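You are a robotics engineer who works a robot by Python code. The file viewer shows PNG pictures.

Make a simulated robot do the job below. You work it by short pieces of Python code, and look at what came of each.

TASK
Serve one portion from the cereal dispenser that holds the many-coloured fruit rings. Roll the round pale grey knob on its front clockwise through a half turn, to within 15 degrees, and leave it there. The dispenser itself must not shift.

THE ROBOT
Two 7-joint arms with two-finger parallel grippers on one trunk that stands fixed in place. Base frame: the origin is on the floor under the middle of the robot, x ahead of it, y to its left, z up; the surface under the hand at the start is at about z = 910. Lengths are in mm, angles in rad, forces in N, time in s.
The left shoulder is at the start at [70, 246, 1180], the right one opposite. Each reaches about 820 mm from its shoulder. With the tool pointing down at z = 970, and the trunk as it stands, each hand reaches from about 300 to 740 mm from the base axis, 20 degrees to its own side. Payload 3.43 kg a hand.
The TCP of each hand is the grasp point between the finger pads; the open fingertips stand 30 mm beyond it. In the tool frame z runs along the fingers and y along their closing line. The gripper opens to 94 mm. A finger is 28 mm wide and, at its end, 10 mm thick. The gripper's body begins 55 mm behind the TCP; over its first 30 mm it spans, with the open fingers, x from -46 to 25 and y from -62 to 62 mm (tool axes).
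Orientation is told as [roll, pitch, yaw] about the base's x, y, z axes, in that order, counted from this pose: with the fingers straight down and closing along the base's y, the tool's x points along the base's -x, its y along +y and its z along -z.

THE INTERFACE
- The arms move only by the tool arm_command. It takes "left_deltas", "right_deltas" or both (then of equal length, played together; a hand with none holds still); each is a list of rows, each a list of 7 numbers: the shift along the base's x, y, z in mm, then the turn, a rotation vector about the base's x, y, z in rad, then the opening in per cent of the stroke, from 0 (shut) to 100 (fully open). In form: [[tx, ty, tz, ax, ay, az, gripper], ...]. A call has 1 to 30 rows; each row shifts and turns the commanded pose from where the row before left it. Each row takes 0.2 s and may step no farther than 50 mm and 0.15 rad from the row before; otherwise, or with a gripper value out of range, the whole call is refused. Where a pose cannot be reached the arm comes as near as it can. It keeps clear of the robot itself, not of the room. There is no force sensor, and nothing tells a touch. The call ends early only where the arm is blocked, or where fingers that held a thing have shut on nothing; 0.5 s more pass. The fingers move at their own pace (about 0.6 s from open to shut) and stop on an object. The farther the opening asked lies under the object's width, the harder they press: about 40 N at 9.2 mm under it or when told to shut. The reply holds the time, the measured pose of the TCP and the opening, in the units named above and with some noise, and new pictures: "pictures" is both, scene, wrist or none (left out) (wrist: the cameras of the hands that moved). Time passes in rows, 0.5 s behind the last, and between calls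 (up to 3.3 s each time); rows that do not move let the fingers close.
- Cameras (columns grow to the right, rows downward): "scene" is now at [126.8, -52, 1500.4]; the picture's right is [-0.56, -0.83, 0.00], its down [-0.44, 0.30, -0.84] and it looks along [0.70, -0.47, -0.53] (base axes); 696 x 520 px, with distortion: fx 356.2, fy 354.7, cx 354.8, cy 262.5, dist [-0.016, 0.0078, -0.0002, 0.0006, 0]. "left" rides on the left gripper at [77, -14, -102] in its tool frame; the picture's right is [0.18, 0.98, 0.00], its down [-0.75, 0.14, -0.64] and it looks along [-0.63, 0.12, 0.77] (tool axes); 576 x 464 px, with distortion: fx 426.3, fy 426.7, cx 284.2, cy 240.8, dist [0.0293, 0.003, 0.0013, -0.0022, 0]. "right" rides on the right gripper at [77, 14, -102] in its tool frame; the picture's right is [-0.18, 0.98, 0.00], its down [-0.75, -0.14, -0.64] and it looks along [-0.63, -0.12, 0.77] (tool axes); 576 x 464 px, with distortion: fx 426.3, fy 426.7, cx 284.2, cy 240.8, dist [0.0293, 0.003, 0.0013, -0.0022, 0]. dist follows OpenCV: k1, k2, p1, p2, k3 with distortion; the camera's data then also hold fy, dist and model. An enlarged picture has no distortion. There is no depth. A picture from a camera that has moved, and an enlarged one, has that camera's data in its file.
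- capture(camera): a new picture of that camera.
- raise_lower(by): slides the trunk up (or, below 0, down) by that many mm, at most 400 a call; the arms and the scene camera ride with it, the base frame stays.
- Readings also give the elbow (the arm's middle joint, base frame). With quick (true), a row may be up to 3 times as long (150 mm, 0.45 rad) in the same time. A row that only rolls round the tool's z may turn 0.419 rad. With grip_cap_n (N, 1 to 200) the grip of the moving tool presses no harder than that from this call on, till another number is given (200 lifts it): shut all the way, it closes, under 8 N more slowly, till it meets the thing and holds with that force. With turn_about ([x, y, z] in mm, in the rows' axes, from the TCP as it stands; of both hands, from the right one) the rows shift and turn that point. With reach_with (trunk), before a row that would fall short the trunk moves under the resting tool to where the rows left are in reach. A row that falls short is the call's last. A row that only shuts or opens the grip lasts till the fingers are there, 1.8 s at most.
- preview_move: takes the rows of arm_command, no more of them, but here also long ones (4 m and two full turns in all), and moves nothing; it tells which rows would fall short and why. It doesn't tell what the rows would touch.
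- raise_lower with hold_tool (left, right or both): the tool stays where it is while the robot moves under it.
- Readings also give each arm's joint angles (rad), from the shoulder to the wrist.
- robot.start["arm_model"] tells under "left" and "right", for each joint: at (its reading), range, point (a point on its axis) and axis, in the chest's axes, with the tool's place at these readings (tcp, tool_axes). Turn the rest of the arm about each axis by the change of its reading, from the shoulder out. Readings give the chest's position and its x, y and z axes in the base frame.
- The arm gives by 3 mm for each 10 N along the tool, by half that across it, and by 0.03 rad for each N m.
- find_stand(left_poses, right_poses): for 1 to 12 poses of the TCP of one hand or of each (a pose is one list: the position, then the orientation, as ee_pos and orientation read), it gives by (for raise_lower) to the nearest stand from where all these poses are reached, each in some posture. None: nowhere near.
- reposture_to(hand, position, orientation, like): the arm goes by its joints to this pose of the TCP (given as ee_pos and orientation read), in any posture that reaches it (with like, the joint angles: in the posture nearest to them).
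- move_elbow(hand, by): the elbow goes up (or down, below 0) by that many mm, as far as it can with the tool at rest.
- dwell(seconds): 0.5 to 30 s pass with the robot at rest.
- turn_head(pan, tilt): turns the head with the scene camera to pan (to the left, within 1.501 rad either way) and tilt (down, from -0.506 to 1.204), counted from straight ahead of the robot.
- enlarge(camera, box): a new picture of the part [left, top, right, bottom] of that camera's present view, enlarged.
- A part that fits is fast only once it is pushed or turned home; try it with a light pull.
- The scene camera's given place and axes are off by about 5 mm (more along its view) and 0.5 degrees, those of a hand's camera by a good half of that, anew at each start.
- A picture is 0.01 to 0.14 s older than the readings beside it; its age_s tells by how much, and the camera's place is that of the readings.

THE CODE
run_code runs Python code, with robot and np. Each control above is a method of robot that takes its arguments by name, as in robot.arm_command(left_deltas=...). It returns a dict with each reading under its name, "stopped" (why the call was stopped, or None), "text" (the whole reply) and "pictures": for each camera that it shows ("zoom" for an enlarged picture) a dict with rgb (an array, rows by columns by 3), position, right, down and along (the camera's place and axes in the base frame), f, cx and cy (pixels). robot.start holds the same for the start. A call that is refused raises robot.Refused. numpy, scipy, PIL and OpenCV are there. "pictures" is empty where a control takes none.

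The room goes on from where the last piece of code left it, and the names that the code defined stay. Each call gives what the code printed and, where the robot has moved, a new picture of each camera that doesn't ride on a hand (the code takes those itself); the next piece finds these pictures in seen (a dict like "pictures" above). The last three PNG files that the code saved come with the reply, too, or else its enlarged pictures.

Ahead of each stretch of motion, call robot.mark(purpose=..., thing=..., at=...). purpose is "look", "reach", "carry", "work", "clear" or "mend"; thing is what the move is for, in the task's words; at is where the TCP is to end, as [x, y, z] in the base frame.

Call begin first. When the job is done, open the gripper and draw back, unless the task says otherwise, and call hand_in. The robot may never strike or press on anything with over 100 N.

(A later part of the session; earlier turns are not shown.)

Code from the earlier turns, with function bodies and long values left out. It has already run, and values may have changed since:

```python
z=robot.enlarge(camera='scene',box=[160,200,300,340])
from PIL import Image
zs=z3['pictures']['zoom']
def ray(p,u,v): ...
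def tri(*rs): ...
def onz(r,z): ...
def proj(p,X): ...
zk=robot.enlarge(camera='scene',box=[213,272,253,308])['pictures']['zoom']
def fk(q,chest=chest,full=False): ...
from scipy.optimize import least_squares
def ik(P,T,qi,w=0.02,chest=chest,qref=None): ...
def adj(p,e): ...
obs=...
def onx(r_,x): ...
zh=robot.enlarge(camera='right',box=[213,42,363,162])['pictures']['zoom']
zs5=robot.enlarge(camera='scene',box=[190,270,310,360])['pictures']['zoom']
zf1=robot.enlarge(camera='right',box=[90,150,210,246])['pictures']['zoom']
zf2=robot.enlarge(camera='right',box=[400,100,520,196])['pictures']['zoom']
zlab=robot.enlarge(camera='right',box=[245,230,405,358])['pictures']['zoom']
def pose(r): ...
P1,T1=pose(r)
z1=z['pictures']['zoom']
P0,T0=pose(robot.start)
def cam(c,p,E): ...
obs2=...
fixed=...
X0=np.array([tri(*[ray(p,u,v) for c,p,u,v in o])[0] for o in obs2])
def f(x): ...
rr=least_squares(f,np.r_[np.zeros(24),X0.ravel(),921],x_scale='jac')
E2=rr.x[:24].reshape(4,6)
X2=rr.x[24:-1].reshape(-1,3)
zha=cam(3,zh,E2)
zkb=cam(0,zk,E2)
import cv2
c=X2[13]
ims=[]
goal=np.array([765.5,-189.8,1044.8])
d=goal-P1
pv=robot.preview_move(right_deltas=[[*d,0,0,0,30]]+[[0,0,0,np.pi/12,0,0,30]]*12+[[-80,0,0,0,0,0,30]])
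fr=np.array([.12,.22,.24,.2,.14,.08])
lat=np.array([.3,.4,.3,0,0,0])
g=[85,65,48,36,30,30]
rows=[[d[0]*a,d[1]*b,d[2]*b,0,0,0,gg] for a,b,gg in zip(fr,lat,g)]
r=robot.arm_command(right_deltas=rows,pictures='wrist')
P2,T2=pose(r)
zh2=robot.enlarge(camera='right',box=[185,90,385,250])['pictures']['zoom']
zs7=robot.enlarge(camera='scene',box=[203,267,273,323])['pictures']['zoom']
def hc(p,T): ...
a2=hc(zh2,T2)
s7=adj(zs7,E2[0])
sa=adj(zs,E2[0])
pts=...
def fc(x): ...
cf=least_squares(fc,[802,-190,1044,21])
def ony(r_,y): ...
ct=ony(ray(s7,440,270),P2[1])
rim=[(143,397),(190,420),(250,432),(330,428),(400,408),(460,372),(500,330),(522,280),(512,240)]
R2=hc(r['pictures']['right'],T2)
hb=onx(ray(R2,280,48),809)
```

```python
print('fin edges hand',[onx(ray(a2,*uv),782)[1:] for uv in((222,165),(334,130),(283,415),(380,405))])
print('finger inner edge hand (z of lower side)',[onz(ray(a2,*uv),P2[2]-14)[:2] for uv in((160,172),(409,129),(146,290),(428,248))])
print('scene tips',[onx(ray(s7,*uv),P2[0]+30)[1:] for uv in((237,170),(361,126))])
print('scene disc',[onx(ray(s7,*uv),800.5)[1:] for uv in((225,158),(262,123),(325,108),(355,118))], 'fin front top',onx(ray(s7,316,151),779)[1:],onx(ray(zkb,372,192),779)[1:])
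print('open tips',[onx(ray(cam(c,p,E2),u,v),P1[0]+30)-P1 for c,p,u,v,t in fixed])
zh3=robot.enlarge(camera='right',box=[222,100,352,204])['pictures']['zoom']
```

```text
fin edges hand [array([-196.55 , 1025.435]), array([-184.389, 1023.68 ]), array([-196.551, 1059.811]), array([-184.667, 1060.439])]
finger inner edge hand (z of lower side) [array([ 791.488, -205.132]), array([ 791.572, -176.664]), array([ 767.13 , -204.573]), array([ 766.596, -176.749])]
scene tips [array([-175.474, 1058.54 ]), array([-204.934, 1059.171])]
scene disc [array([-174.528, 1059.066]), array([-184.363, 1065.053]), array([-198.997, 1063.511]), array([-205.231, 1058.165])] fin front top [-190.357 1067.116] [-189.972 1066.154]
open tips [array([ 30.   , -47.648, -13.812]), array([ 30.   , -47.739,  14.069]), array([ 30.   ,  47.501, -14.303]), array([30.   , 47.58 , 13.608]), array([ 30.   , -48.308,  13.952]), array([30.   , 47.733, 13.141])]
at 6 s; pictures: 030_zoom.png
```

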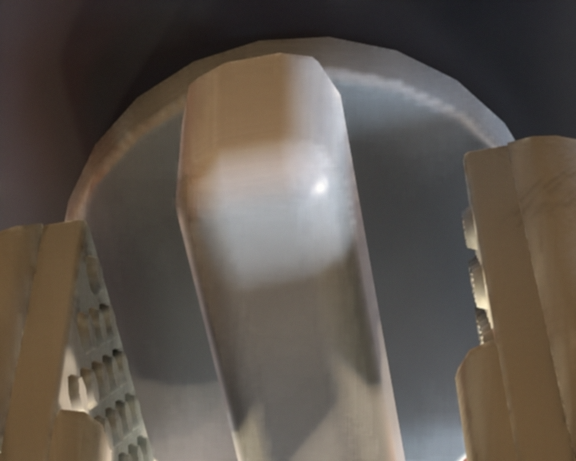

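```python
robot.mark(purpose='work',thing='knob of the fruit rings dispenser',at=goal.tolist())
r=robot.arm_command(right_deltas=[[0,0,0,0,0,0,0]],pictures='wrist')
P3,T3=pose(r);print(P3,T3,r['right_finger_gap'],r['stopped'])
Image.fromarray(r['pictures']['right']['rgb']).save('R3.png')
assert 7<r['right_finger_gap']<15 and np.linalg.norm(P3-P2)<3
w=np.array([.35,.7]+[1]*19+[.7,.35]);w=w/w.sum()*np.pi;print(w.max())
r=robot.arm_command(right_deltas=[[0,0,0,a,0,0,0] for a in w],pictures='wrist')
print(r['text']);P4,T4=pose(r);print(P4,T4)
Image.fromarray(r['pictures']['right']['rgb']).save('R4.png')
zs8=robot.enlarge(camera='scene',box=[170,240,310,350])['pictures']['zoom']
Image.fromarray(zs8['rgb']).save('zs8.png')
```

```text
[ 764.9 -189.7 1043.8] [[ 0.002  0.002  1.   ]
 [ 0.002  1.    -0.002]
 [-1.     0.002  0.002]] 11.6 None
0.14889064708956365
time_s: 11.7
left_ee_pos: [487.1, 41.7, 1222.9]
left_orientation: [0.0, -0.002, 0.001]
left_finger_gap: 94.0
left_joint angles: [2.724, 0.002, 0.62, 1.381, 0.278, -1.703, 1.133]
left_elbow: [209.8, 229.4, 1434.9]
right_ee_pos: [765.7, -190.0, 1043.6]
right_orientation: [2.736, 1.567, -0.407]
right_finger_gap: 11.7
right_joint angles: [0.962, 0.536, 2.107, 1.34, -0.677, 0.754, 1.293]
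right_elbow: [291.1, -370.8, 1041.6]
right joints allow a turn about the tool's z of: [2.094, -6.109]
trunk travel left (down, up): [-760.0, 80.0]
chest position: [-0.2, -0.1, 1178.4]
chest axes: [[1.0, 0.0001, 0.0003], [-0.0001, 1.0, -0.0002], [-0.0003, 0.0002, 1.0]]
head pan, tilt: [-0.593, 0.564]
[ 765.7 -190.  1043.6] [[-0.003 -0.001  1.   ]
 [ 0.002 -1.    -0.001]
 [ 1.     0.001  0.003]]
at 12 s; pictures: scene, R3.png, R4.png, zs8.png
```

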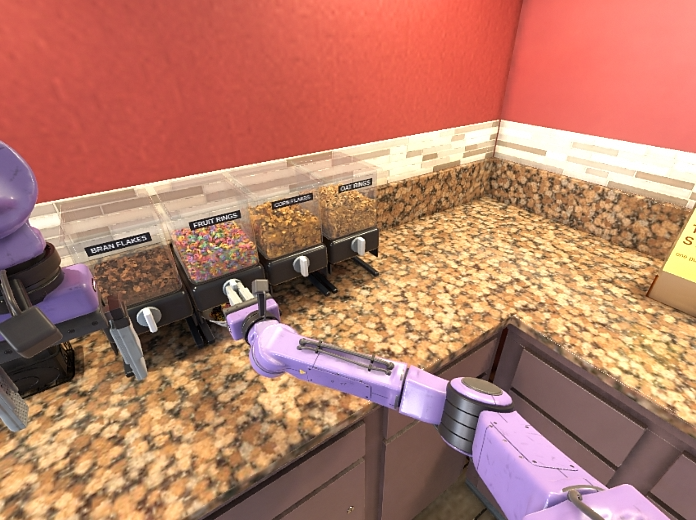

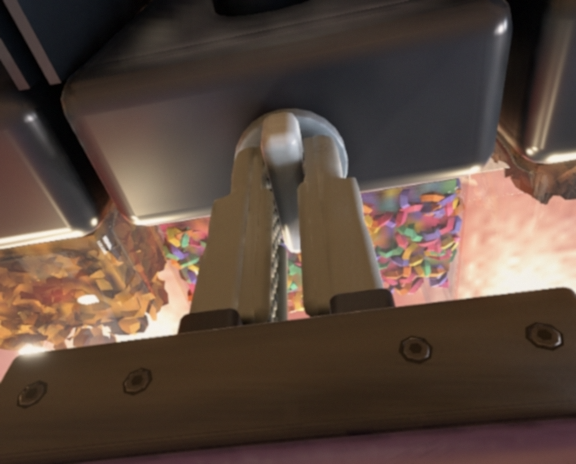

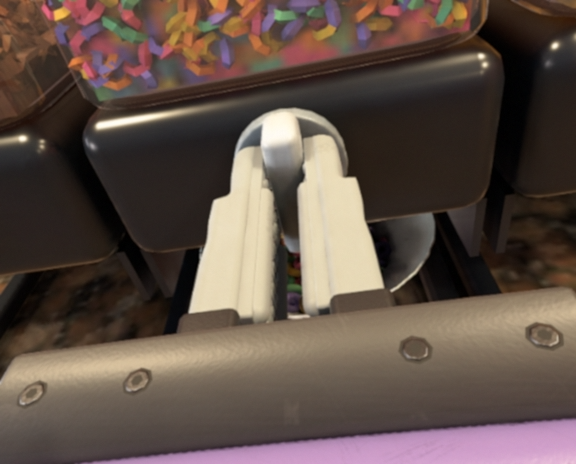

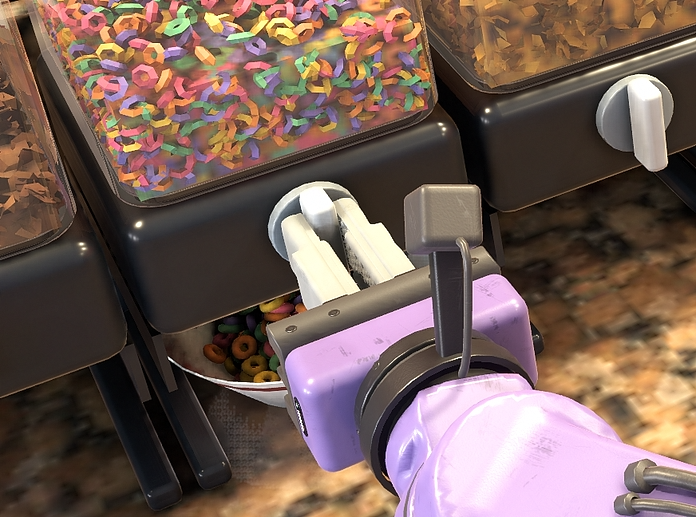

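```python
rows=[[0,0,0,0,0,0,45],[-12,0,0,0,0,0,65],[-25,0,0,0,0,0,85],[-32,0,10,0,0,0,100],[-28,0,18,0,0,0,100],[-13,0,12,0,0,0,100]]
pv=robot.preview_move(right_deltas=rows);print(pv['text'])
assert 'would fall short' not in pv['text']
robot.mark(purpose='clear',thing='knob of the fruit rings dispenser',at=(P4+[-110,0,40]).tolist())
r=robot.arm_command(right_deltas=rows,pictures='wrist')
print(r['text']);P5,T5=pose(r)
R5=r['pictures']['right']
Image.fromarray(R5['rgb']).save('R5.png')
zs9=robot.enlarge(camera='scene',box=[160,200,300,340])['pictures']['zoom']
zs10=robot.enlarge(camera='scene',box=[193,255,273,335])['pictures']['zoom']
im=zs9['rgb'].copy();a9=adj(zs9,E2[0])
for X_ in X2[[2,3,8,11,12,14,15,16,17]]:
    cv2.circle(im,tuple(int(round(k)) for k in proj(a9,X_)),3,(0,255,255),1)
Image.fromarray(im).save('zs9.png');Image.fromarray(zs10['rgb']).save('zs10.png')
```

```text
every row is in reach
time_s: 14.4
left_ee_pos: [487.7, 41.4, 1222.5]
left_orientation: [0.0, 0.0, 0.001]
left_finger_gap: 94.0
left_joint angles: [2.724, 0.002, 0.618, 1.384, 0.276, -1.698, 1.131]
left_elbow: [208.2, 233.5, 1433.4]
right_ee_pos: [654.3, -190.8, 1082.3]
right_orientation: [-2.206, 1.568, 0.938]
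right_finger_gap: 93.9
right_joint angles: [0.841, 0.817, 2.136, 1.913, -0.642, 1.087, 1.103]
right_elbow: [240.9, -439.8, 1048.0]
right joints allow a turn about the tool's z of: [2.269, -5.76]
trunk travel left (down, up): [-760.0, 80.0]
chest position: [0.4, 0.1, 1180.8]
chest axes: [[1.0, 0.0, -0.0003], [0.0, 1.0, 0.0001], [0.0003, -0.0001, 1.0]]
head pan, tilt: [-0.593, 0.564]
at 14 s; pictures: scene, R5.png, zs9.png, zs10.png
```

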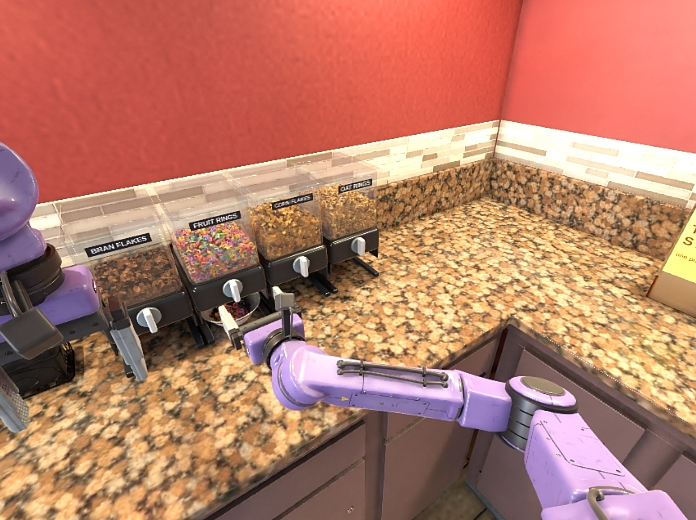

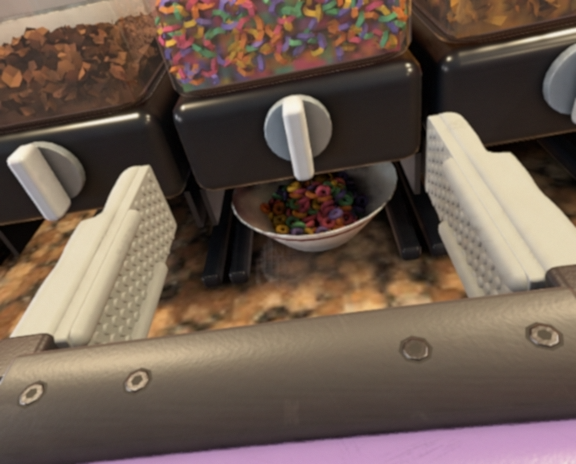

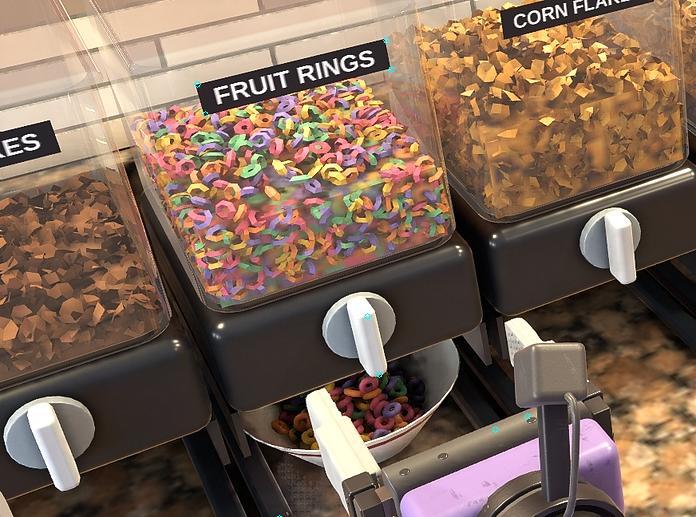

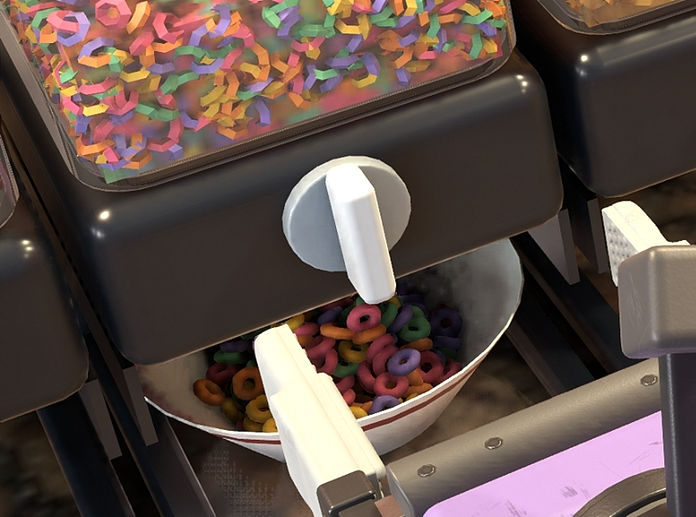

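Request:
hand_in()

```text
Handed in.
```

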